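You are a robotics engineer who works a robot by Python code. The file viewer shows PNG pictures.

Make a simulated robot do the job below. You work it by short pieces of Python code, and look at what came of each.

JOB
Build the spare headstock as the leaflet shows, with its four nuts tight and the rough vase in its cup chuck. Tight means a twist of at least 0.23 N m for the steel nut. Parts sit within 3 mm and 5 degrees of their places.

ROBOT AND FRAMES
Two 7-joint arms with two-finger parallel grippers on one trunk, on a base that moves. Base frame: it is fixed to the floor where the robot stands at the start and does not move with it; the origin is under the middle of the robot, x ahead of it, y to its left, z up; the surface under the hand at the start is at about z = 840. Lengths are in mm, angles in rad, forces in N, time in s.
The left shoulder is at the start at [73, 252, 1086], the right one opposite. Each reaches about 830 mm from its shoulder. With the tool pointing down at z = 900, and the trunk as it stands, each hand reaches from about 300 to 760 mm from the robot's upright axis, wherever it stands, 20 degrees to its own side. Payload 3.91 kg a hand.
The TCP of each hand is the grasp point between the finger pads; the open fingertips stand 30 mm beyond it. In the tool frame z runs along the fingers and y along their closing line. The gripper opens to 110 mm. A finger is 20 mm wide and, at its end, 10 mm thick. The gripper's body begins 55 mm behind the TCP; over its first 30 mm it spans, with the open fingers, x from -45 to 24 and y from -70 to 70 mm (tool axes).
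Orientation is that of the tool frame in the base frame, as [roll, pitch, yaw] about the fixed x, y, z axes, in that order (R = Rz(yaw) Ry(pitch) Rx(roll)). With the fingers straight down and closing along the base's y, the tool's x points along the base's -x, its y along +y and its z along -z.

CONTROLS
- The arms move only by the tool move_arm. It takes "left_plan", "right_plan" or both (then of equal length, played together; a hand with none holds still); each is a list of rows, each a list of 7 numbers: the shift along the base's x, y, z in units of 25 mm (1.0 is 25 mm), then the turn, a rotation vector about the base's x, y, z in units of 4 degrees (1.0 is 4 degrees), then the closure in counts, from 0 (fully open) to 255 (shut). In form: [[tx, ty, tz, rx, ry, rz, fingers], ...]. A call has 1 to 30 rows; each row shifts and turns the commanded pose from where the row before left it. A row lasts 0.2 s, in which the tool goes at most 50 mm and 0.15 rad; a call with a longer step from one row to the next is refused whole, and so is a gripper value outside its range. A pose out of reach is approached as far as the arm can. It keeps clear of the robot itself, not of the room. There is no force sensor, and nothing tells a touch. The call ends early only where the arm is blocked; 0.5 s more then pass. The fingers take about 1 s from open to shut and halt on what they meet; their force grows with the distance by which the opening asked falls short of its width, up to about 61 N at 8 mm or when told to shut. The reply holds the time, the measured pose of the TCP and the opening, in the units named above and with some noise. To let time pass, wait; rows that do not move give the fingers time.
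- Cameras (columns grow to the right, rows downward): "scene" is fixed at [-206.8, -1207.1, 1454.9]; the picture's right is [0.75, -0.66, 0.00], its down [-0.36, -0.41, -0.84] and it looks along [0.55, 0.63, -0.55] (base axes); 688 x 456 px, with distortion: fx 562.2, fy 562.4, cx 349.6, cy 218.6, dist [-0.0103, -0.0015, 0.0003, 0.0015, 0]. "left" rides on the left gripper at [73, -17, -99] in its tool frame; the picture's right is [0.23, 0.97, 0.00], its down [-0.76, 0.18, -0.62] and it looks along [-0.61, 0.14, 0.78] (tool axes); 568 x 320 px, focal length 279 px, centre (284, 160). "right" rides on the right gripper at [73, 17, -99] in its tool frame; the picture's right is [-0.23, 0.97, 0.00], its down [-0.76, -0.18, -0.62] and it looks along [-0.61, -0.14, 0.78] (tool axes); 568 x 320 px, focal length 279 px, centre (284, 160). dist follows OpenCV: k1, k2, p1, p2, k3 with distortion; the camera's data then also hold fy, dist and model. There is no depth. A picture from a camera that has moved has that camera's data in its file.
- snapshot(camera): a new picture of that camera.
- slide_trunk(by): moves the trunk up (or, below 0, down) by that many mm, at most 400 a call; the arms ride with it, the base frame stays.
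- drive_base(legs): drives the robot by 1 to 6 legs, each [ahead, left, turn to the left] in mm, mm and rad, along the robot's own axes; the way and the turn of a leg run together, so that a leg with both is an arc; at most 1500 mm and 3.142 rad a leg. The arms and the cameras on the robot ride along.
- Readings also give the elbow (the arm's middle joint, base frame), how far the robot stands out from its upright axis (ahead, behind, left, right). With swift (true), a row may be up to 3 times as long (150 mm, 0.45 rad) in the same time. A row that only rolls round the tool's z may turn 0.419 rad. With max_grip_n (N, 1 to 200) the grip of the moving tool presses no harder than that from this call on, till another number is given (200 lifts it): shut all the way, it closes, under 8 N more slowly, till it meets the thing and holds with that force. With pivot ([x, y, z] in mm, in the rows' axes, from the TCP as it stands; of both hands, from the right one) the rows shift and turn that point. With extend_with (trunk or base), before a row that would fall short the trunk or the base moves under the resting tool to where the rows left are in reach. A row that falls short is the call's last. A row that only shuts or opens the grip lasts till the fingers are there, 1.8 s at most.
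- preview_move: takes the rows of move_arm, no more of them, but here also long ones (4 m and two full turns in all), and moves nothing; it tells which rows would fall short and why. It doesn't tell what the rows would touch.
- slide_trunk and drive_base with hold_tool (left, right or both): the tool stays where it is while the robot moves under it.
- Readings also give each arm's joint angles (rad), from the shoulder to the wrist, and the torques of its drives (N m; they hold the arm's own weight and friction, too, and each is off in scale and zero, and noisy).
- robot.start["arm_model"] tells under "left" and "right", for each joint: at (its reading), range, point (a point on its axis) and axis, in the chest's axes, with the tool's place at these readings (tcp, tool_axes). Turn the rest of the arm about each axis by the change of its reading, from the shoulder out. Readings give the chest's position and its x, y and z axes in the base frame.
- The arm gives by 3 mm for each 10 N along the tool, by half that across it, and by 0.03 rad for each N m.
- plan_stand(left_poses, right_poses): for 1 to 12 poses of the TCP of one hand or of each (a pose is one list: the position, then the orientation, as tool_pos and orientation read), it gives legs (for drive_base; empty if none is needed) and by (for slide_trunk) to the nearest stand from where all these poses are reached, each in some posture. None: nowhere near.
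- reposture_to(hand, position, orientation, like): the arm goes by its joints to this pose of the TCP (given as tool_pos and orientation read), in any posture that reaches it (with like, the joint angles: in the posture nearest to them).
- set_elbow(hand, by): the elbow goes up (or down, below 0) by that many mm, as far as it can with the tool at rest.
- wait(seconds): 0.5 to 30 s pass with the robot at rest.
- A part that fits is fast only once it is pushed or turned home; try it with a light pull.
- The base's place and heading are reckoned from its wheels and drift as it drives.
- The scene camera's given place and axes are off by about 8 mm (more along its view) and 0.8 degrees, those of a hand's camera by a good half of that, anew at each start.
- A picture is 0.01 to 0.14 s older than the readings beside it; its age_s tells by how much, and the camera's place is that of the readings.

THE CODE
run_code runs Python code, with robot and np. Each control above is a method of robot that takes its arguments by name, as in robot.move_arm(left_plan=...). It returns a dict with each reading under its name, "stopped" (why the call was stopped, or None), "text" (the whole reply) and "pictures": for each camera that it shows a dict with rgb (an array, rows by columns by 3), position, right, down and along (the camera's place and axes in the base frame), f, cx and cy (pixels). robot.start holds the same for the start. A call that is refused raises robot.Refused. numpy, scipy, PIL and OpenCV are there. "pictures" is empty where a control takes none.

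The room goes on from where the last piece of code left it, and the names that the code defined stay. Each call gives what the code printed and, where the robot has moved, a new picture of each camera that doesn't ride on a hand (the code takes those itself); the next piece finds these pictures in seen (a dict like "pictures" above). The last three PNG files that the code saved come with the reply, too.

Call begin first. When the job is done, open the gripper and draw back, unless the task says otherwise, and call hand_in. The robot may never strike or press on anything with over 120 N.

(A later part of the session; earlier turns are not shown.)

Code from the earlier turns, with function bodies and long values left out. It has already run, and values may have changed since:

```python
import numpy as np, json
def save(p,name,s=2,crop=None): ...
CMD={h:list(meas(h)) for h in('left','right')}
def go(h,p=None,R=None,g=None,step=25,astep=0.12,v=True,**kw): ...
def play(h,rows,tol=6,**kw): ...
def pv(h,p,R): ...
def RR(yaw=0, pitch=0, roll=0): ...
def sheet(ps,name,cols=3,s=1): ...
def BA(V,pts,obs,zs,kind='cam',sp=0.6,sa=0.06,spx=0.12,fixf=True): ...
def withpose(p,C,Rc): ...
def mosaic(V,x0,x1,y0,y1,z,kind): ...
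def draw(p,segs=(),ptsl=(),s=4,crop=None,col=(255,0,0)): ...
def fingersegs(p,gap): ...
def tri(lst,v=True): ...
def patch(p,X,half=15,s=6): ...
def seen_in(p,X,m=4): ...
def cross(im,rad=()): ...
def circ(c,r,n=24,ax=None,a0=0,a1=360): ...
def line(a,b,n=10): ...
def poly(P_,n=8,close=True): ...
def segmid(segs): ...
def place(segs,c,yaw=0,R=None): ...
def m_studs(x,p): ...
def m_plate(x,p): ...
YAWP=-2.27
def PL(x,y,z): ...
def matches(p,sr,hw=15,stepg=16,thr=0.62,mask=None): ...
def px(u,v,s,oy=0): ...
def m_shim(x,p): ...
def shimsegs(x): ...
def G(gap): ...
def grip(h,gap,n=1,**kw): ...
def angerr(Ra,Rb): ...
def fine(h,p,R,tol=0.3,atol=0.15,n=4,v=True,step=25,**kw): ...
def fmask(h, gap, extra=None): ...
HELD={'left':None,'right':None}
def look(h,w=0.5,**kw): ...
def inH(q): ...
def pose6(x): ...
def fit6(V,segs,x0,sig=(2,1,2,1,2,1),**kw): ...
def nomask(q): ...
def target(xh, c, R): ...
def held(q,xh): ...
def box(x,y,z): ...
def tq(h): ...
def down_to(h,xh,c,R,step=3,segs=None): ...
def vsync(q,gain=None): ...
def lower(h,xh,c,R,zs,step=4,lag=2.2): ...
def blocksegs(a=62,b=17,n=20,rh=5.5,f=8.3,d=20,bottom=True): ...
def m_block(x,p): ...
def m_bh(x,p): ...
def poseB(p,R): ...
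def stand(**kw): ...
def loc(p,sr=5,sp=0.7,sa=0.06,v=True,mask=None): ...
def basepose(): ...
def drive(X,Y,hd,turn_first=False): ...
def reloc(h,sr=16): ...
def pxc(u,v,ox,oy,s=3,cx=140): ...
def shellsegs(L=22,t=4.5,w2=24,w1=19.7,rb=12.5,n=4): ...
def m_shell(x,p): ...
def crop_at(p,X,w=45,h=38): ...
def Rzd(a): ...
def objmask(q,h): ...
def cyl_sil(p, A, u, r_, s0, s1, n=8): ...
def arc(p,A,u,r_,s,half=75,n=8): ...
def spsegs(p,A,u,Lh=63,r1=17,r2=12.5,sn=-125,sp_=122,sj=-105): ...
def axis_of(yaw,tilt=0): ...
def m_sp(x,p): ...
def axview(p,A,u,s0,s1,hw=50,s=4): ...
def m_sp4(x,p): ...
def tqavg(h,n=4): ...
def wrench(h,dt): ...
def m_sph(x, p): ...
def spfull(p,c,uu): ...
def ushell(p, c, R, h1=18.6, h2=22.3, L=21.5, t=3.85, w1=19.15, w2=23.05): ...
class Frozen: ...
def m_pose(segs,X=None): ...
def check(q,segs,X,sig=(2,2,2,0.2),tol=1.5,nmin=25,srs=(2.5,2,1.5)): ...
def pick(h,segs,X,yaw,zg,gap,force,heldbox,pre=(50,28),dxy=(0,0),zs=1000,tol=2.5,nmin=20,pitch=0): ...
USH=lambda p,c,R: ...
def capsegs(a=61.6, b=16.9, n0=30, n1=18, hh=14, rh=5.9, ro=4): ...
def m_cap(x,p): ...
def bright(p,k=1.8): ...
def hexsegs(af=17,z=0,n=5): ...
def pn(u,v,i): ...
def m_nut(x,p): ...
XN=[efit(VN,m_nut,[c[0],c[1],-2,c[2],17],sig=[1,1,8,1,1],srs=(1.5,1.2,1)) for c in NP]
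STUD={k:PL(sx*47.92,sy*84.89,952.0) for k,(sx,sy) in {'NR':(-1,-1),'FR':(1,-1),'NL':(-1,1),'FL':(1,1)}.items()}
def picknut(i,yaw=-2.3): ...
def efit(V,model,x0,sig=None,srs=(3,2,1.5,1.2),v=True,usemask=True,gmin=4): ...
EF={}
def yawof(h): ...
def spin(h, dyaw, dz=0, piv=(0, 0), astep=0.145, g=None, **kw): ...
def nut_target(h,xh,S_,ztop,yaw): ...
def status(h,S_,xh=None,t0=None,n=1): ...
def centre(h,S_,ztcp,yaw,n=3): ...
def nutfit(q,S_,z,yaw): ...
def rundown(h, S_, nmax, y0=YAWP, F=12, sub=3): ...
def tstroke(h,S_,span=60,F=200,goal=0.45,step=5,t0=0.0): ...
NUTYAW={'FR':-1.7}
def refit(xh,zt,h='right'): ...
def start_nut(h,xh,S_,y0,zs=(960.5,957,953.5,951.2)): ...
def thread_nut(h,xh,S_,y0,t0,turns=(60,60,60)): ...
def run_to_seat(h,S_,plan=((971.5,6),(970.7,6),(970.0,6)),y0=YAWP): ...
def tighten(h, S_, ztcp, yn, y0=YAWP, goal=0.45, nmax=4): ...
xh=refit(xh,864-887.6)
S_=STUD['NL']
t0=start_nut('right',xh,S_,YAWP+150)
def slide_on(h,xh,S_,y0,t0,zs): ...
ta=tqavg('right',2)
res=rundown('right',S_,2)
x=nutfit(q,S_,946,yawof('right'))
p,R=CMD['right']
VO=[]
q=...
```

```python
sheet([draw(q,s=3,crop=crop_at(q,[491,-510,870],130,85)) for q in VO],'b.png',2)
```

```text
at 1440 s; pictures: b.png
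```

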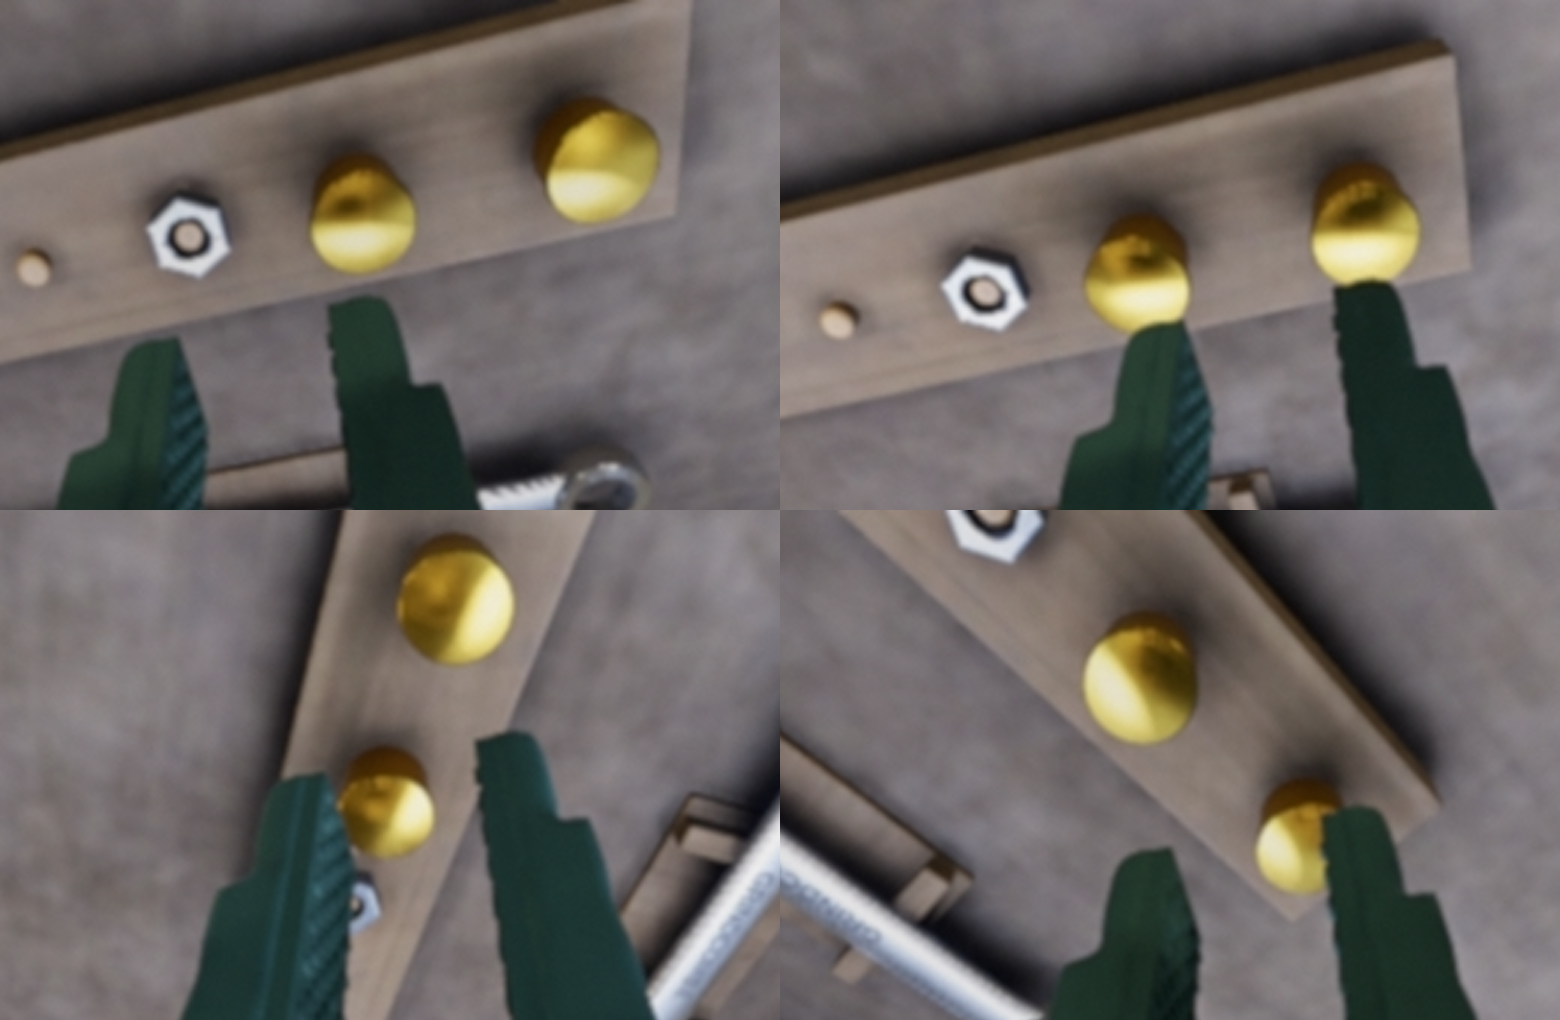

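```python
xh=picknut(0,57.7); print(xh)
go('right',CMD['right'][0]*[1,1,0]+[0,0,1020],step=25,v=False)
```

```text
loc right n 51 med 0.19 d [ 1.06 -0.07  1.74  0.01 -0.01  0.01] sd [0.1  0.08 0.07] tcp [ 490.21 -557.67  927.67] vs cmd [0.36 0.19 0.27] [-0.12  0.16 -0.16]
 check [ 489.93  -558.022   57.759  864.044] n 30 med 0.14 OK
loc right n 30 med 0.24 d [ 0.06 -0.51  0.15  0.02 -0.01 -0.04] sd [0.09 0.08 0.07] tcp [ 490.32 -558.88  900.84] vs cmd [ 0.39 -0.85 -0.56] [-0.03  0.17 -0.25]
 check [ 489.831 -558.089   57.472  864.069] n 30 med 0.22 OK
right at [ 488.139 -558.067  886.2  ] err [-1.7  0.  -1.2] [-0.   0.3 -0.2] gap 24.6
loc right n 23 med 0.21 d [ 0.63  1.12 -0.15 -0.    0.01  0.11] sd [0.07 0.08 0.06] tcp [ 489.97 -557.88  887.81] vs cmd [0.14 0.21 0.41] [-0.2   0.18 -0.12]
right gap 16.2
loc right n 25 med 0.27 d [ 1.07 -1.06  0.49 -0.06 -0.02  0.02] sd [0.08 0.07 0.06] tcp [ 489.82 -557.94  887.76] vs cmd [-0.01  0.15  0.36] [-0.26 -0.19  0.22]
loc right n 42 med 0.18 d [ 1.32  0.31 -0.31 -0.02 -0.04  0.08] sd [0.08 0.07 0.06] tcp [ 489.69 -558.18  912.06] vs cmd [-0.14 -0.09 -0.34] [-0.25 -0.22  0.19]
fit [  0.241   0.454  -0.076 -23.392] 
  sd [0.211 0.071 0.275 0.346] n 51 med px 0.18
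[  0.241   0.454 -23.392   0.      0.     -0.076]
at 1450 s; pictures: scene, pick.png
```

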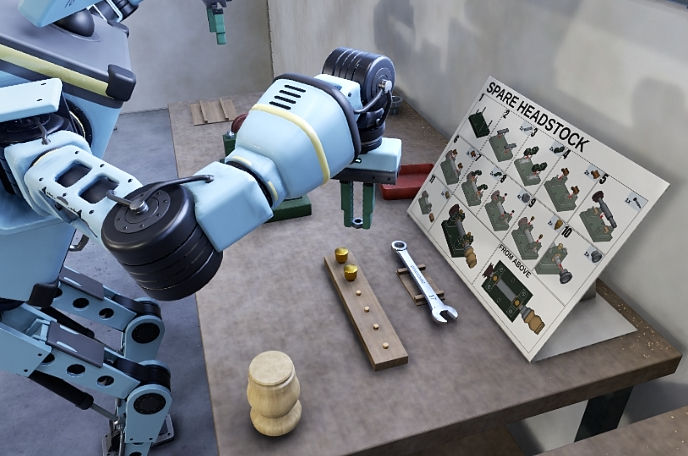

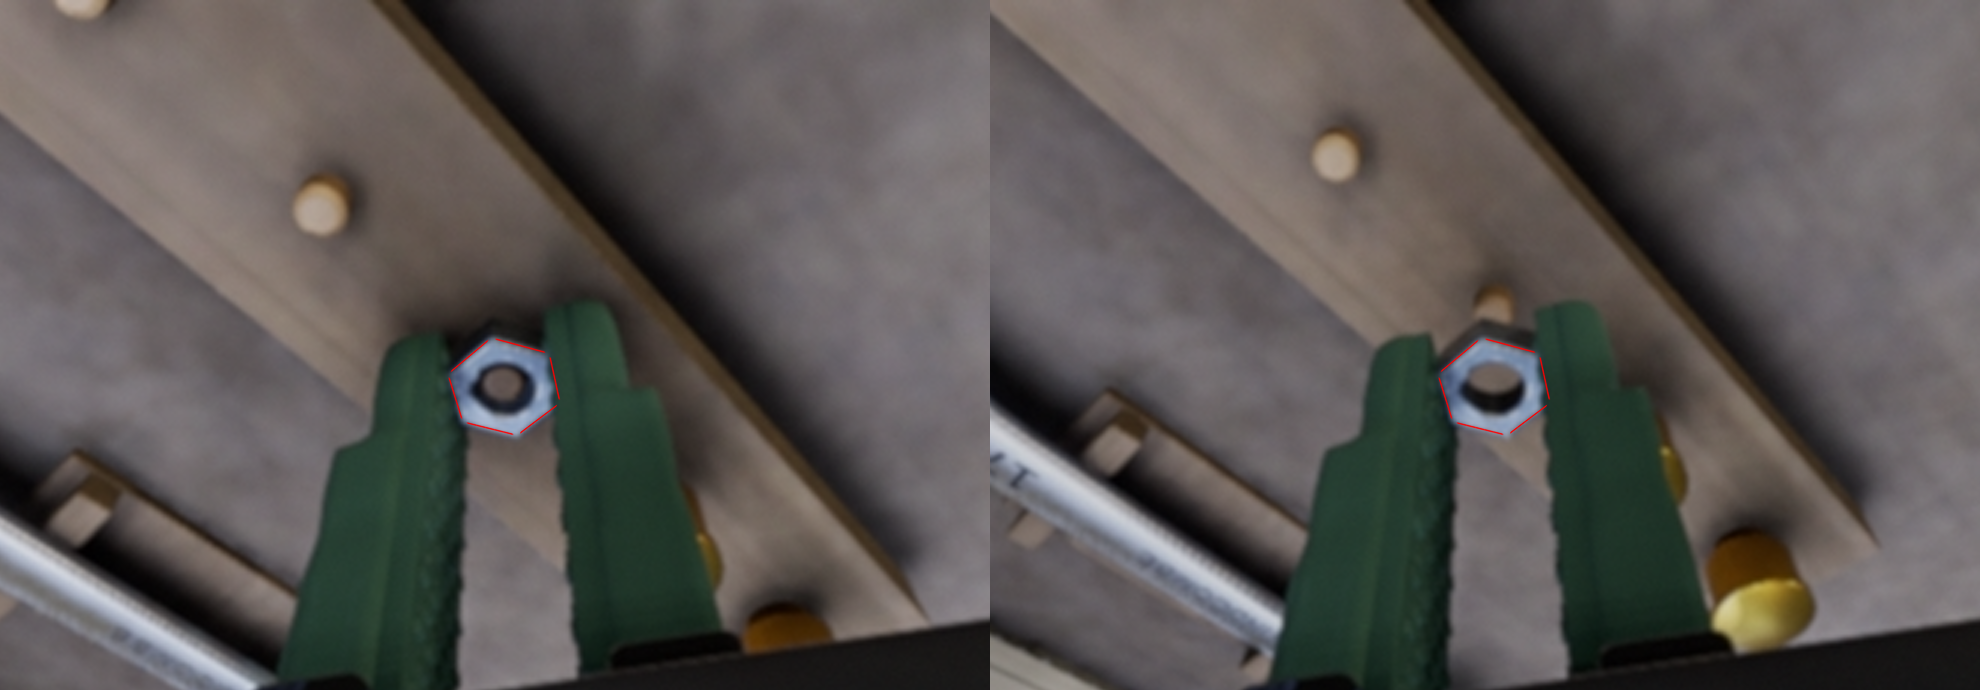

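```python
print(refit(np.array([1.5,0,0,0,0,0]),864-887.76))
xh=np.array([0.2,0.4,-23.75,0,0,0])
S_=STUD['FL']
p_,R_=nut_target('right',xh,S_,996,YAWP); go('right',p_,R_,step=35)
for y in (YAWP+150,YAWP+90,YAWP-30):
    p_,R_=nut_target('right',xh,S_,975,y); print(y,pv('right',p_,R_)[:150])
q=look('right'); vsync(q)
p_,R_=nut_target('right',xh,S_,983,YAWP); go('right',p_,R_,step=10)
q=look('right'); vsync(q); save(draw(q,[circ(S_,4)],s=2),'a.png',1)
```

```text
fit [  0.53    0.153  -0.05  -23.76   17.008] 
  sd [0.051 0.057 0.435 0.02  0.075] n 29 med px 0.14
[  0.53    0.153 -23.76    0.      0.     -0.05 ]
right at [ 474.71  -77.67 1019.6 ] err [-1.6  0.1 -0.2] [-0.2 -0.2 -0. ] gap 16.1
147.73 every row is in reach
87.73 every row is in reach
-32.27 every row is in reach
loc right n 116 med 0.23 d [ 0.4  -0.15 -0.59 -0.02 -0.02  0.21] sd [0.12 0.12 0.1 ] tcp [ 475.29  -76.7  1019.53] vs cmd [-1.04  1.11 -0.22] [-0.31 -0.28  0.11]
right at [ 474.539  -78.597 1006.9  ] err [-1.8 -0.8  0.2] [-0.1  0.1  0.1] gap 16.1
loc right n 107 med 0.18 d [-0.11 -0.08  0.38 -0.08 -0.06  0.13] sd [0.12 0.12 0.11] tcp [ 476.1   -77.97 1007.15] vs cmd [-0.23 -0.16  0.4 ] [-0.23  0.16  0.07]
at 1455 s; pictures: scene, a.png
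```

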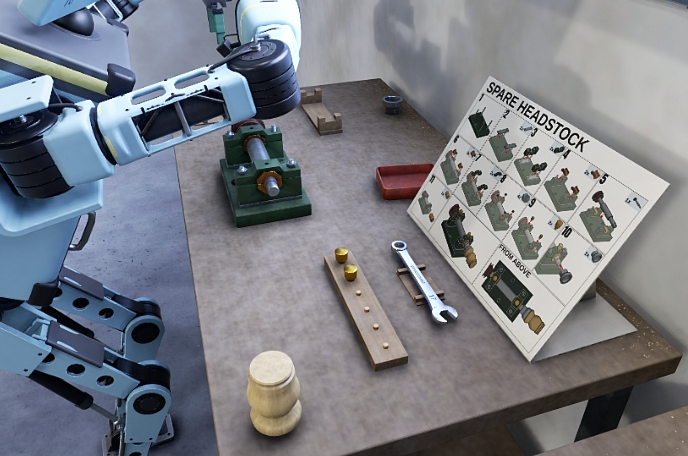

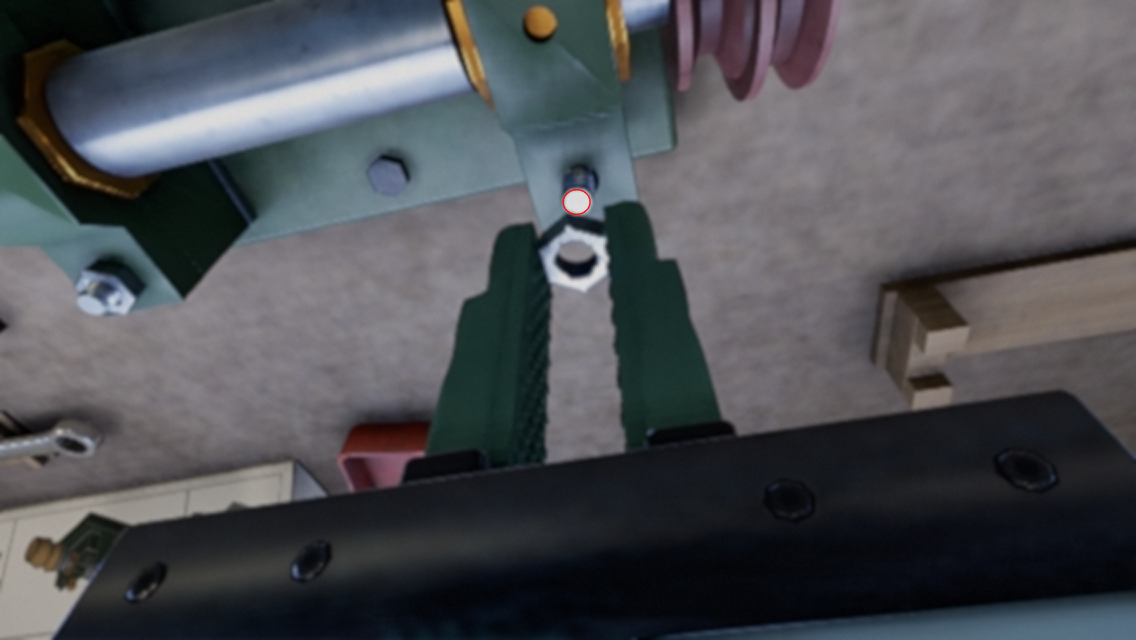

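```python
xh=np.array([0.35,0.3,-23.75,0,0,0])
t0=start_nut('right',xh,S_,YAWP+150,zs=())
q=slide_on('right',xh,S_,YAWP+150,t0,(960.5,957.5,954,951.2))
```

```text
loc right n 222 med 0.12 d [0.62 0.01 0.44 0.08 0.   0.12] sd [0.1  0.05 0.08] tcp [476.1  -77.76 998.47] vs cmd [-0.9  -0.4  -0.28] [0.2  0.12 0.12]
 fine right n 216 sd [0.1  0.05 0.08] err [-0.77  0.56  0.59] [0.21 0.09 0.12] read [-0.8 -0.3 -1.1]
 fine right n 206 sd [0.1  0.05 0.09] err [-0.73  0.53 -0.44] [0.21 0.1  0.12] read [-0.7 -0.6 -0.9]
 fine right n 204 sd [0.1  0.05 0.08] err [-0.18  0.23 -0.53] [-0.21 -0.09  0.1 ] read [ 0.7 -0.3 -0.6]
 fine right n 208 sd [0.1  0.05 0.08] err [-0.06  0.1   0.45] [-0.21 -0.08  0.1 ] read [-1.4 -0.4  1.3]
 fine right n 215 sd [0.09 0.05 0.07] err [0.27 0.09 0.4 ] [-0.2  -0.08  0.13] read [-0.8 -0.5  1.3]
  yaw 147.7 n 211 pt [  0.91  -0.24 961.69] lag [ 0.88 -0.15  1.19] [-0.2  -0.06  0.11] t7 0.000 gap 16.1 load [-0.22  0.08 -0.69 -0.01 -0.03  0.03]
  yaw 147.7 n 200 pt [ -0.1    0.13 958.06] lag [-0.14  0.22  0.56] [-0.23 -0.11  0.1 ] t7 -0.030 gap 16.1 load [ 0.44 -0.32 -0.58  0.09  0.09 -0.  ]
  yaw 147.7 n 191 pt [  0.44   0.03 953.79] lag [ 0.42  0.13 -0.21] [-0.24 -0.07  0.11] t7 -0.020 gap 16.1 load [ 0.16  0.31 -0.15 -0.06  0.07  0.01]
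  yaw 147.7 n 193 pt [ -0.19   0.16 950.43] lag [-0.2   0.24 -0.77] [-0.2  -0.01  0.11] t7 0.010 gap 16.1 load [-2.66 -2.15 -2.34  0.43 -0.09  0.04]
at 1473 s; pictures: scene, a.png
```

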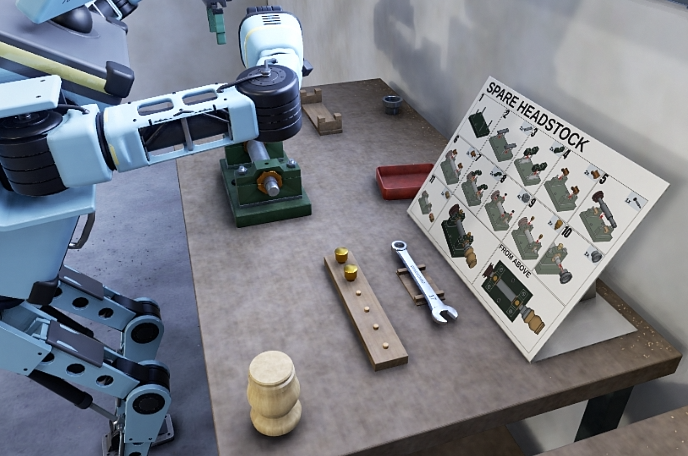

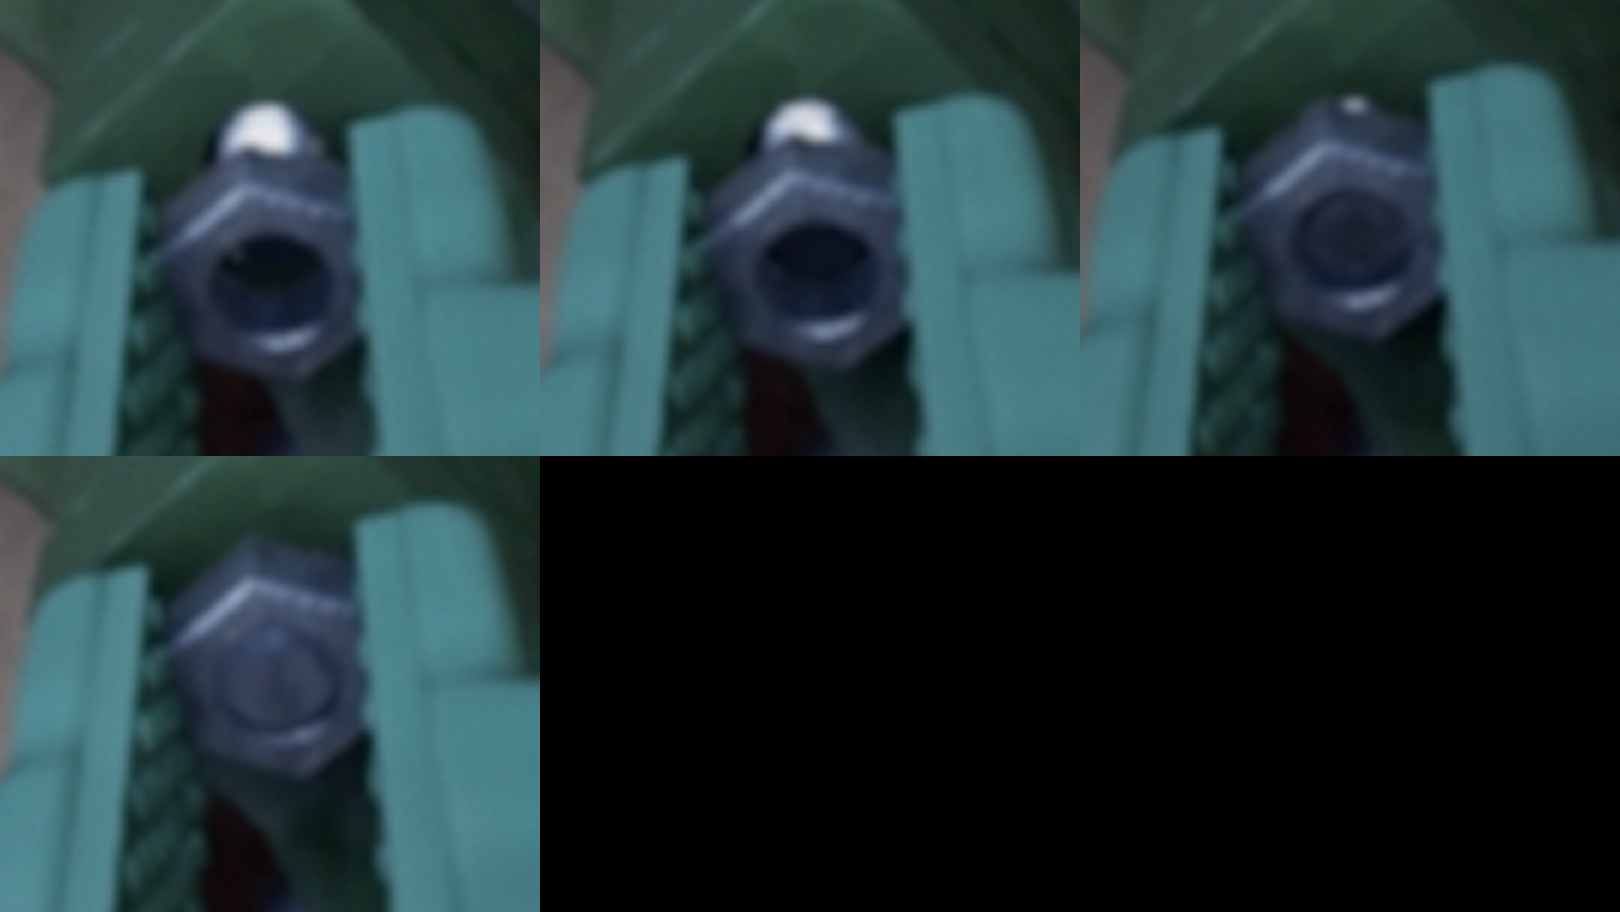

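```python
q=thread_nut('right',xh,S_,YAWP+150,t0)
x=nutfit(q,S_,950,yawof('right'))
save(draw(q,m_nut(x,q),s=8,crop=crop_at(q,[S_[0],S_[1],950])),'a.png',1)
ta=tqavg('right',2)
p,R=CMD['right']; go('right',p+[0,0,2.3],step=1,v=False); q=status('right',S_,xh,ta,n=2)
go('right',p+[0,0,1.0],step=1,v=False)
```

```text
yaw 147.7 n 189 pt [ -0.27   0.12 950.52] lag [-0.28  0.2   0.52] [-0.19 -0.01  0.12] t7 -0.035 gap 16.1 load [-3.24 -0.91 -1.01  0.27  0.04 -0.01]
  yaw 147.7 n 189 pt [ -0.11   0.19 950.52] lag [-0.11  0.26  1.52] [-0.18  0.01  0.14] t7 -0.025 gap 16.1 load [-3.19 -0.89  1.12  0.24  0.05  0.  ]
  t7 now 0.06
  yaw 87.7 n 145 pt [  0.13   0.31 950.08] lag [0.21 0.34 1.33] [-0.08  0.2  -0.13] t7 -0.010 gap 16.1 load None
  t7 now 0.01
  yaw 27.7 n 69 pt [  0.28   0.26 949.77] lag [0.36 0.24 1.27] [ 0.04  0.19 -0.45] t7 -0.010 gap 16.1 load None
  t7 now 0.03
  yaw -32.3 n 68 pt [  0.19  -0.14 949.37] lag [ 0.25 -0.22  1.13] [0.2  0.13 0.13] t7 0.010 gap 16.1 load None
  nut z 950.24 yaw -32.3 n 27 med 0.12
  yaw -32.3 n 65 pt [  0.25  -0.08 949.3 ] lag [ 0.32 -0.13 -1.25] [0.12 0.18 0.13] t7 -0.025 gap 16.1 load [-0.33  0.32 -6.27  0.06 -0.05 -0.01]
at 1488 s; pictures: scene, a.png
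```

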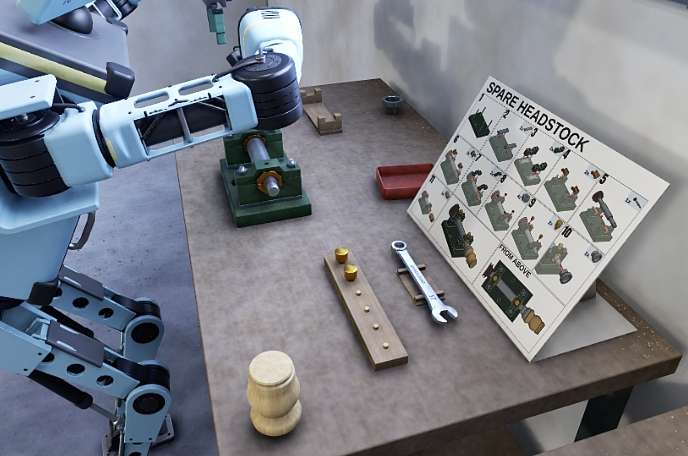

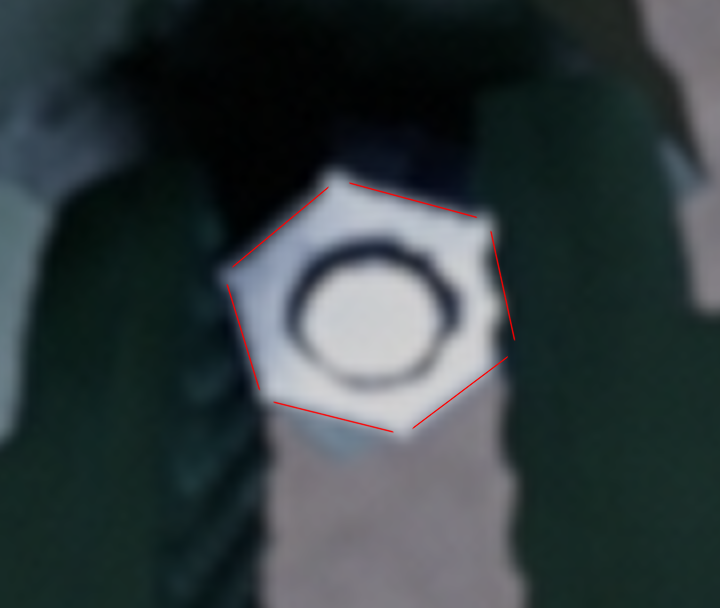

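```python
play('right',[[0,0,0,0,0,0,G(23.5)]]); HELD['right']=None
res,q,x=run_to_seat('right',S_,plan=((972.5,6),(971.5,6),(970.7,6),(970.2,4)))
save(draw(q,m_nut(x,q),s=8,crop=crop_at(q,[S_[0],S_[1],946])),'a.png',1)
```

```text
fine right n 65 sd [0.11 0.12 0.16] err [ 1.18 -0.6   0.66] [ 0.07 -0.06  0.06] read [ 0.8 -2.  -0.8]
 fine right n 57 sd [0.11 0.12 0.16] err [ 0.24 -0.14  0.49] [ 0.04 -0.1   0.06] read [-0.1 -0.6  0.4]
 stroke 0 g0 16.5 [(0.03, 16.5), (0.01, 16.5), (0.0, 16.5)]
 stroke 1 g0 16.7 [(0.02, 16.7), (0.03, 16.7), (0.04, 16.7)]
 stroke 2 g0 16.7 [(0.04, 16.7), (0.01, 16.7), (0.01, 16.7)]
 stroke 3 g0 16.8 [(0.03, 16.8), (-0.07, 16.8), (0.04, 16.9)]
 stroke 4 g0 16.8 [(0.05, 16.8), (-0.03, 16.8), (0.02, 16.8)]
 stroke 5 g0 16.7 [(0.04, 16.7), (-0.07, 16.7), (0.0, 16.7)]
  yaw -32.2 n 55 pt [  0.26  -0.4  972.51] lag [ 0.32 -0.05 -0.24] [-0.12  0.07 -0.13] t7 -0.050 gap 23.5 load None
  nut z 948.70 yaw -33.1 n 30 med 0.08
 fine right n 61 sd [0.11 0.12 0.16] err [ 0.31 -0.33  0.15] [-0.06  0.05 -0.08] read [-0.  -1.4 -0.9]
 stroke 0 g0 16.4 [(0.02, 16.4), (0.01, 16.4), (0.01, 16.4)]
 stroke 1 g0 16.6 [(0.04, 16.6), (0.04, 16.6), (0.07, 16.6)]
 stroke 2 g0 16.6 [(0.01, 16.6), (0.03, 16.6), (0.04, 16.6)]
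 stroke 3 g0 16.6 [(0.01, 16.6), (0.01, 16.6), (-0.05, 16.6)]
 stroke 4 g0 16.3 [(0.02, 16.3), (0.02, 16.3), (0.01, 16.3)]
 stroke 5 g0 16.5 [(0.01, 16.5), (0.01, 16.5), (-0.01, 16.7)]
  yaw -32.3 n 51 pt [  0.11  -0.4  971.71] lag [0.13 0.04 0.14] [-0.01  0.18 -0.53] t7 -0.020 gap 23.4 load None
  nut z 947.31 yaw -33.2 n 30 med 0.13
 fine right n 49 sd [0.12 0.12 0.17] err [ 0.35 -0.19  0.03] [-0.04  0.23 -0.55] read [ 0.3 -0.2 -0.6]
 fine right n 61 sd [0.11 0.12 0.16] err [ 0.35 -0.06 -0.21] [-0.08  0.17 -0.08] read [ 0.4 -0.2 -0.5]
 stroke 0 g0 16.6 [(0.03, 16.6), (0.04, 16.6), (0.02, 16.6)]
 stroke 1 g0 16.5 [(0.02, 16.5), (-0.02, 16.5), (0.05, 16.5)]
 stroke 2 g0 16.3 [(0.01, 16.3), (0.02, 16.3), (0.03, 16.3)]
 stroke 3 g0 16.5 [(0.01, 16.5), (0.0, 16.5), (-0.05, 16.5)]
 stroke 4 g0 16.6 [(0.04, 16.6), (0.02, 16.6), (0.01, 16.6)]
 stroke 5 g0 16.6 [(0.02, 16.6), (0.02, 16.6), (0.0, 16.6)]
  yaw -32.3 n 56 pt [  0.81  -0.5  970.26] lag [ 0.81 -0.19 -0.34] [-0.17  0.01 -0.35] t7 -0.030 gap 23.5 load None
  nut z 945.80 yaw -32.4 n 30 med 0.15
 fine right n 56 sd [0.11 0.12 0.17] err [-0.04  0.12  0.02] [-0.19  0.05 -0.34] read [-0.7  0.1 -1.1]
 stroke 0 g0 16.5 [(-0.05, 16.5), (0.05, 16.6), (0.07, 16.5)]
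 stroke 1 g0 16.5 [(0.06, 16.5), (0.09, 16.5), (0.15, 16.5)] RESIST at yaw -32.40778377745726
  yaw -32.4 n 54 pt [ -0.04  -0.21 970.16] lag [ 0.16  0.   -0.05] [-0.13  0.01 -0.28] t7 0.060 gap 16.5 load None
  nut z 945.22 yaw -32.0 n 30 med 0.17
at 1629 s; pictures: scene, a.png
```

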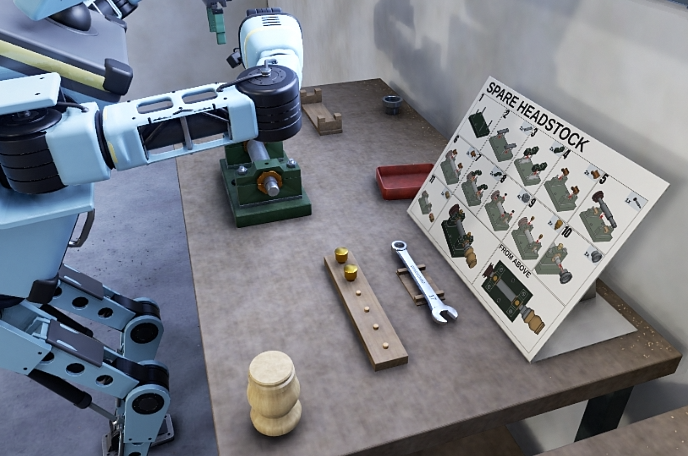

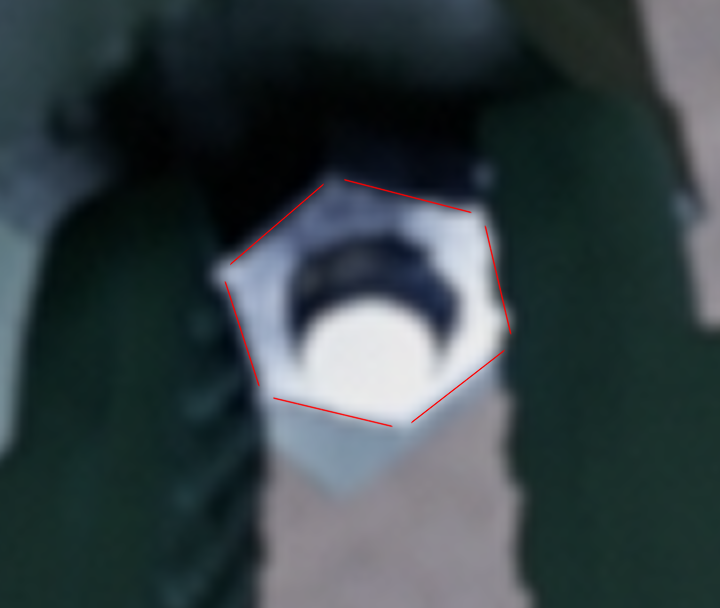

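```python
q,x=tighten('right',S_,970.0,-32.0); NUTYAW['FL']=x[2]
save(draw(q,m_nut(x,q),s=8,crop=crop_at(q,[S_[0],S_[1],946])),'a.png',1)
```

```text
fine right n 63 sd [0.17 0.14 0.15] err [0.29 0.39 0.12] [ 0.21  0.04 -0.21] read [ 0.1 -0.3 -0.4]
  yaw 27.9 n 62 pt [  0.35   0.22 970.09] lag [0.05 0.32 0.03] [ 0.12  0.01 -0.15] t7 -0.020 gap 24.3 load None
  nut z 945.60 yaw 28.7 n 30 med 0.08
[(0, 0.0, 15.9), (5, 0.12, 15.9), (10, 0.13, 15.9), (15, 0.13, 15.9), (20, 0.15, 15.9), (25, 0.06, 15.9), (30, 0.14, 15.9), (35, 0.13, 15.9), (40, 0.16, 15.9), (45, 0.18, 15.9), (50, 0.14, 15.9), (55, 0.17, 15.9), (60, 0.17, 15.9), (63.3, 0.19, 15.9)]
  yaw -35.4 n 60 pt [ -0.33  -0.48 969.92] lag [-0.28 -0.41 -0.14] [ 0.03 -0.08 -0.11] t7 0.090 gap 15.9 load None
  nut z 945.00 yaw -35.4 n 28 med 0.09
 fine right n 65 sd [0.12 0.14 0.11] err [-0.27  0.11 -0.47] [ 0.26  0.06 -0.14] read [-1.5 -0.7 -2.1]
  yaw 24.6 n 66 pt [ -0.2   -0.02 969.54] lag [-0.2   0.22 -0.22] [ 0.13  0.   -0.12] t7 -0.010 gap 23.7 load None
  nut z 945.31 yaw 24.4 n 30 med 0.10
[(0, 0.03, 16.1), (5, 0.08, 16.1), (10, 0.19, 16.1), (15, 0.21, 16.1), (20, 0.19, 16.1), (25, 0.18, 16.1), (30, 0.19, 16.1), (35, 0.22, 16.1), (40, 0.25, 16.1), (45, 0.26, 16.1), (50, 0.23, 16.1), (55, 0.26, 16.1), (np.float64(59.9), 0.27, 16.1)]
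  yaw -35.3 n 54 pt [ -0.84  -0.29 969.56] lag [-0.52 -0.08 -0.21] [ 0.17 -0.03  0.38] t7 0.190 gap 16.1 load None
  nut z 945.02 yaw -34.5 n 27 med 0.22
 fine right n 61 sd [0.14 0.14 0.13] err [-0.7  -0.62 -0.17] [ 0.18 -0.24 -0.22] read [-2.  -1.2 -1.8]
 fine right n 62 sd [0.13 0.14 0.11] err [-0.36  0.46 -0.17] [-0.29 -0.14 -0.21] read [ 1.1  0.3 -0.9]
  yaw 25.4 n 63 pt [ -0.23   0.14 969.8 ] lag [-0.19  0.21 -0.12] [-0.17 -0.1  -0.13] t7 0.000 gap 23.9 load None
  nut z 944.93 yaw 24.7 n 30 med 0.10
[(0, 0.02, 15.6), (5, 0.25, 15.6), (10, 0.29, 15.6), (15, 0.29, 15.6), (20, 0.31, 15.6), (25, 0.33, 15.6), (30, 0.31, 15.6), (35, 0.46, 15.6), (40, 0.75, 16.2)]
  yaw -14.6 n 64 pt [  0.57  -0.18 969.36] lag [ 0.83 -0.09 -0.56] [-0.06 -0.03  1.23] t7 0.730 gap 16.2 load None
  nut z 944.84 yaw -8.8 n 29 med 0.19
  yaw -14.6 n 65 pt [  0.4   -0.28 970.07] lag [ 0.66 -0.19  0.16] [-0.03  0.    0.18] t7 -0.010 gap 24.5 load None
  nut z 944.74 yaw -7.2 n 30 med 0.11
at 1668 s; pictures: scene, a.png
```

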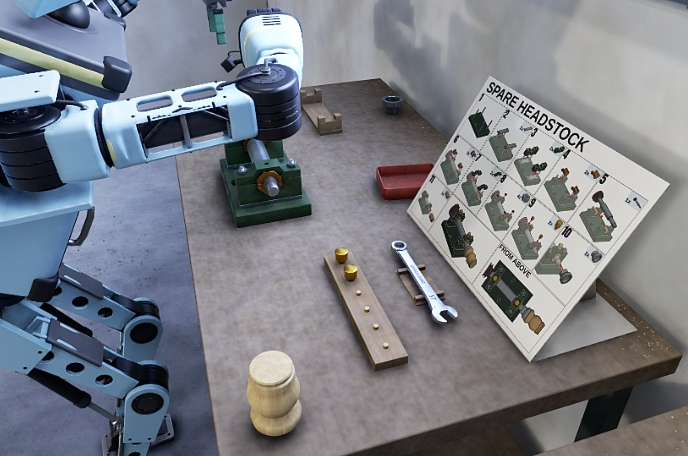

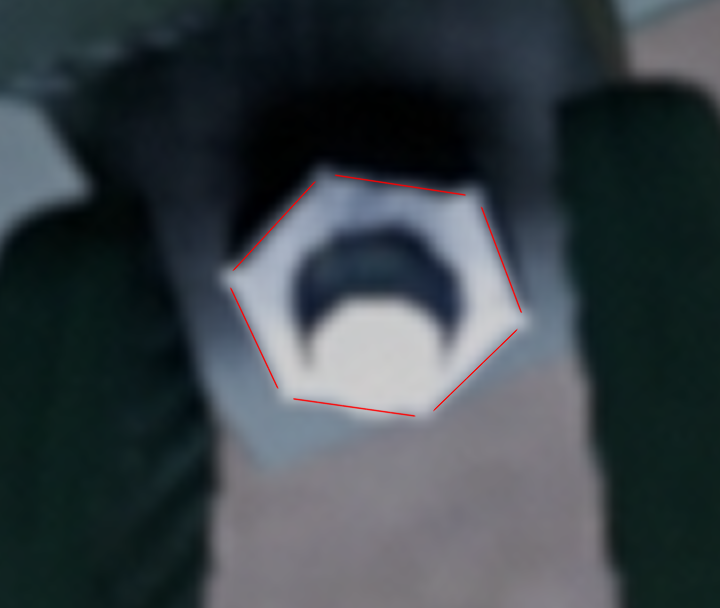

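```python
def to_stud(h,name,yaw,z=970.2):
    p,R=CMD[h]; go(h,[p[0],p[1],max(p[2],1010)],R,step=8,v=False)
    S_=STUD[name]; p_,R_=target(np.array([0,0.33,0,0,0,0]),[S_[0],S_[1],1010],Rzd(yaw)); go(h,p_,R_,g=G(24),step=25,v=False)
    q=look(h,v=False); vsync(q)
    centre(h,S_,988,yaw,n=2); q=look(h,v=False); x=nutfit(q,S_,945.5,yaw)
    assert EF['n']>=20 and abs(x[3]-945.5)<2
    assert abs(x[2]-yaw)<8
    centre(h,S_,z,x[2],n=2); return x
S_=STUD['NL']
x=to_stud('right','NL',27.7)
q,x=tighten('right',S_,970.2,x[2],goal=0.55); NUTYAW['NL']=x[2]
save(draw(q,m_nut(x,q),s=8,crop=crop_at(q,[S_[0],S_[1],946])),'a.png',1)
```

```text
fine right n 78 sd [0.14 0.14 0.17] err [ 0.07 -0.18 -0.05] [-0.09  0.07  0.01] read [-0.3  0.3  0.4]
  nut z 945.92 yaw 27.5 n 30 med 0.16
 fine right n 60 sd [0.14 0.14 0.16] err [-0.02 -0.45  0.45] [-0.12  0.14  0.2 ] read [-1.1 -1.9 -0.5]
 fine right n 60 sd [0.16 0.14 0.23] err [ 0.02 -0.58  0.45] [-0.07  0.16  0.22] read [-1.2 -1.9 -0.4]
 fine right n 63 sd [0.15 0.13 0.23] err [ 1.16 -0.17  0.43] [-0.03  0.17  0.18] read [ 0.4 -0.7  0.6]
  yaw 27.6 n 63 pt [  1.34  -0.42 970.61] lag [ 0.61 -0.04  0.2 ] [-0.02  0.12  0.13] t7 0.000 gap 24.5 load None
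  nut z 945.92 yaw 27.5 n 30 med 0.09
[(0, 0.01, 15.8), (5, 0.21, 15.8), (10, 0.26, 15.8), (15, 0.26, 15.8), (20, 0.28, 15.8), (25, 0.27, 15.8), (30, 0.32, 15.8), (35, 0.29, 15.8), (40, 0.32, 15.8), (45, 0.31, 15.8), (50, 0.31, 15.8), (55, 0.3, 15.8), (60, 0.29, 15.8), (np.float64(62.8), 0.34, 15.8)]
  yaw -35.2 n 112 pt [  0.7   -0.95 970.34] lag [ 0.31 -0.6  -0.08] [-0.37  0.16  0.22] t7 0.160 gap 15.8 load None
  nut z 945.85 yaw -33.4 n 27 med 0.19
 fine right n 60 sd [0.17 0.14 0.23] err [0.54 0.04 0.6 ] [ 0.14 -0.32 -0.24] read [-0.   0.7  0.2]
 fine right n 60 sd [0.17 0.14 0.24] err [-0.41  0.51 -0.57] [ 0.15 -0.32 -0.25] read [-1.3 -0.9 -1.9]
  yaw 26.5 n 61 pt [ -0.18   0.15 969.75] lag [-0.12  0.19 -0.16] [ 0.09 -0.19 -0.14] t7 -0.010 gap 23.9 load None
  nut z 945.67 yaw 25.4 n 30 med 0.09
[(0, -0.02, 16.2), (5, 0.31, 16.2), (10, 0.36, 16.2), (15, 0.37, 16.2), (20, 0.35, 16.2), (25, 0.37, 16.2), (30, 0.38, 16.2), (35, 0.38, 16.2), (40, 0.38, 16.2), (45, 0.24, 16.2), (50, 0.39, 16.2), (55, 0.43, 16.2), (60, 0.46, 16.2), (np.float64(61.9), 0.44, 16.2)]
  yaw -35.4 n 109 pt [ -0.04  -0.55 969.47] lag [ 0.36 -0.54 -0.44] [-0.25  0.11  0.58] t7 0.270 gap 16.2 load None
  nut z 945.87 yaw -34.1 n 26 med 0.18
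 fine right n 60 sd [0.17 0.15 0.23] err [-0.59  0.31  0.03] [-0.06 -0.25  0.09] read [-0.9 -1.2 -1.3]
 fine right n 55 sd [0.17 0.16 0.25] err [ 0.88 -0.14  0.04] [0.11 0.2  0.08] read [ 0.1 -0.2  0.2]
  yaw 26.0 n 57 pt [  1.06  -0.34 970.05] lag [ 0.48  0.03 -0.17] [0.08 0.11 0.05] t7 0.000 gap 24.0 load None
  nut z 945.25 yaw 24.9 n 30 med 0.07
[(0, -0.07, 16.2), (5, 0.6, 16.3), (10, 0.62, 16.5)]
  yaw 16.0 n 57 pt [ -0.22  -0.2  970.24] lag [-0.75  0.19  0.02] [-0.01 -0.14  1.01] t7 0.680 gap 16.5 load None
  nut z 945.15 yaw 22.0 n 30 med 0.15
  yaw 16.0 n 52 pt [  0.99  -0.58 970.38] lag [ 0.46 -0.19  0.16] [ 0.01 -0.02 -0.1 ] t7 -0.020 gap 24.6 load None
  nut z 945.63 yaw 23.6 n 30 med 0.16
at 1715 s; pictures: scene, a.png
```

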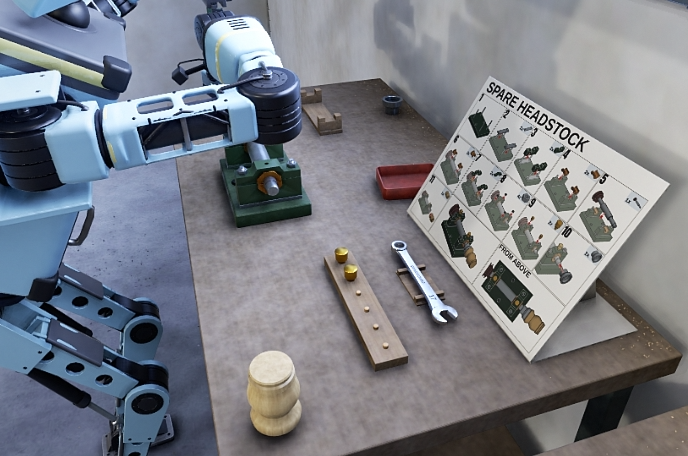

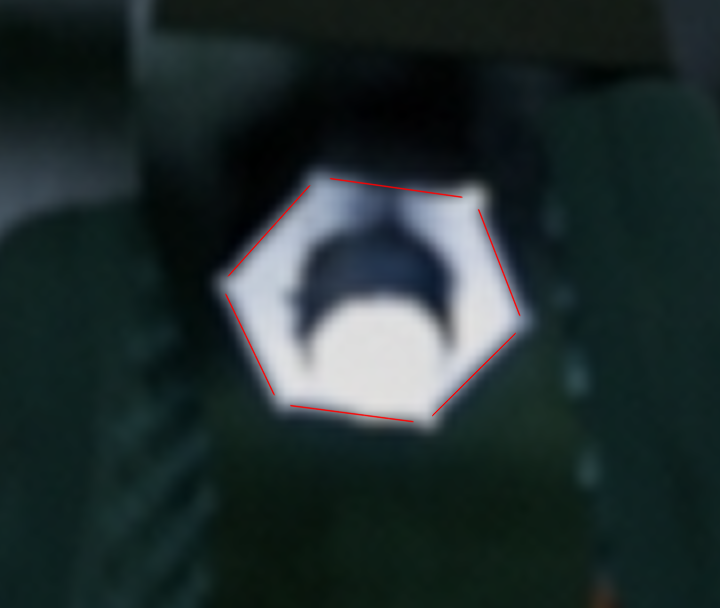

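```python
def prove(h,S_,goal=0.65,span=14):
    # open and square to the nut: shut, twist in small steps up to goal, hold, and read whether the twist stays
    r=play(h,[[0,0,0,0,0,0,255]],max_grip_n=200); g0=r[h+'_finger_gap']; done=0; log=[]
    while done<span:
        r=spin(h,-2,0,(0,0.33),astep=0.05); done+=2; t=tq(h)[6]; log.append((done,float(t),r[h+'_finger_gap']))
        if t>=goal or r[h+'_finger_gap']>g0+1: break
    hold=[round(float(tqavg(h,1)[6]),2) for i in range(8)]
    print(log,'hold',hold); q=status(h,S_); x=nutfit(q,S_,945.5,yawof(h))
    play(h,[[0,0,0,0,0,0,G(24)]]); q=status(h,S_); x=nutfit(q,S_,945.5,x[2]); return q,x
centre('right',S_,970.2,23.3,n=2)
q,x=prove('right',S_); NUTYAW['NL']=x[2]
S_=STUD['NR']
x=to_stud('right','NR',-12.9)
print(x)
```

```text
fine right n 59 sd [0.13 0.15 0.16] err [ 0.59 -0.22  0.19] [ 0.07  0.07 -0.26] read [ 0.4 -0.2 -0.1]
 fine right n 57 sd [0.14 0.15 0.18] err [ 0.58 -0.52  0.04] [0.13 0.04 0.24] read [ 0.4 -0.3 -0.1]
[(2, 0.63, 16.1), (4, 0.77, 16.3)] hold [0.71, 0.65, 0.65, 0.63, 0.57, 0.54, 0.63, 0.61]
  yaw 19.4 n 58 pt [ -0.04  -0.07 969.9 ] lag [-0.44  0.51 -0.32] [-0.19 -0.2   0.95] t7 0.550 gap 16.3 load None
  nut z 944.82 yaw 23.3 n 29 med 0.18
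  yaw 19.4 n 59 pt [  0.16  -0.35 970.36] lag [-0.24  0.22  0.13] [-0.1 -0.1 -0.1] t7 -0.030 gap 23.9 load None
  nut z 945.57 yaw 24.3 n 30 med 0.15
 fine right n 173 sd [0.1  0.07 0.08] err [ 0.06  1.39 -0.99] [-0.28  0.2   0.05] read [-1.   0.9 -0.9]
 fine right n 169 sd [0.1  0.07 0.08] err [ 0.13 -0.13 -0.09] [0.19 0.04 0.05] read [-1.3 -0.6 -0.3]
  nut z 946.67 yaw -13.4 n 30 med 0.15
 fine right n 147 sd [0.09 0.07 0.08] err [-0.72  0.53 -0.92] [0.19 0.04 0.03] read [-1.4  0.6 -1.4]
 fine right n 147 sd [0.09 0.07 0.08] err [ 0.23  0.19 -0.88] [0.19 0.03 0.03] read [-0.4  0.  -2.2]
[ 374.01  -243.061  -13.367  946.668   16.77 ]
at 1737 s; pictures: scene
```

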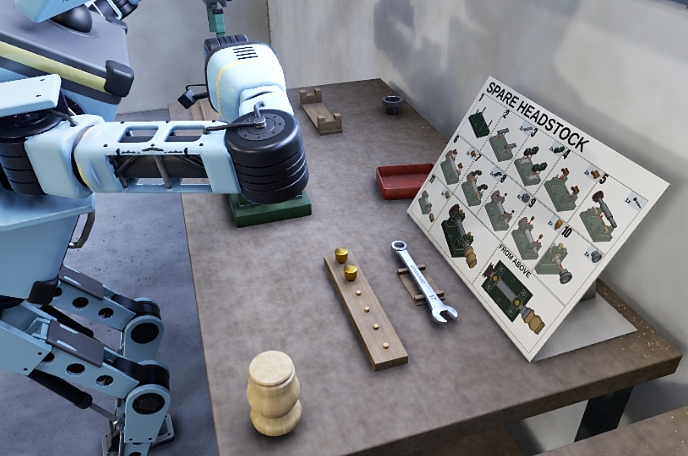

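```python
q,x=tighten('right',S_,970.2,x[2],goal=0.72,nmax=4); NUTYAW['NR']=x[2]
save(draw(q,m_nut(x,q),s=8,crop=crop_at(q,[S_[0],S_[1],946])),'a.png',1)
```

```text
fine right n 148 sd [0.09 0.07 0.08] err [-1.   -0.22  0.05] [-0.28  0.16  0.04] read [-1.9 -0.5 -0.7]
 fine right n 148 sd [0.09 0.07 0.08] err [-0.96 -0.25  0.05] [-0.28  0.17  0.03] read [-1.8 -0.6 -0.7]
  yaw -13.4 n 150 pt [ -1.07  -0.58 970.24] lag [-0.51 -0.13  0.01] [-0.17  0.1   0.03] t7 -0.010 gap 23.9 load None
  nut z 946.23 yaw -13.2 n 30 med 0.15
[(0, -0.06, 16.0), (5, 0.16, 16.0), (10, 0.42, 16.0), (15, 0.37, 16.0), (20, 0.47, 16.0), (np.float64(21.9), 0.65, 16.1)]
  yaw -35.3 n 162 pt [ -1.07  -0.   970.09] lag [-0.4   0.4  -0.13] [ 0.34 -0.09  0.93] t7 0.590 gap 16.1 load None
  nut z 945.97 yaw -32.3 n 25 med 0.15
 fine right n 58 sd [0.1  0.14 0.12] err [ 0.32 -0.43  0.09] [ 0.1  -0.11 -0.24] read [-0.8 -1.3 -0.6]
  yaw 27.6 n 60 pt [  0.49  -0.67 970.43] lag [ 0.18 -0.16  0.19] [ 0.06 -0.06 -0.15] t7 -0.040 gap 23.8 load None
  nut z 946.09 yaw 27.7 n 30 med 0.15
[(0, 0.01, 16.2), (5, 0.86, 16.2)]
  yaw 22.6 n 68 pt [  0.08  -0.46 970.71] lag [-0.21  0.06  0.46] [ 0.18 -0.11  1.46] t7 0.720 gap 16.2 load None
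  nut z 946.17 yaw 26.5 n 30 med 0.12
  yaw 22.6 n 69 pt [  0.04  -0.39 970.66] lag [-0.25  0.13  0.41] [ 0.18 -0.08  0.24] t7 0.010 gap 24.3 load None
  nut z 946.30 yaw 27.6 n 30 med 0.08
at 1757 s; pictures: scene, a.png
```

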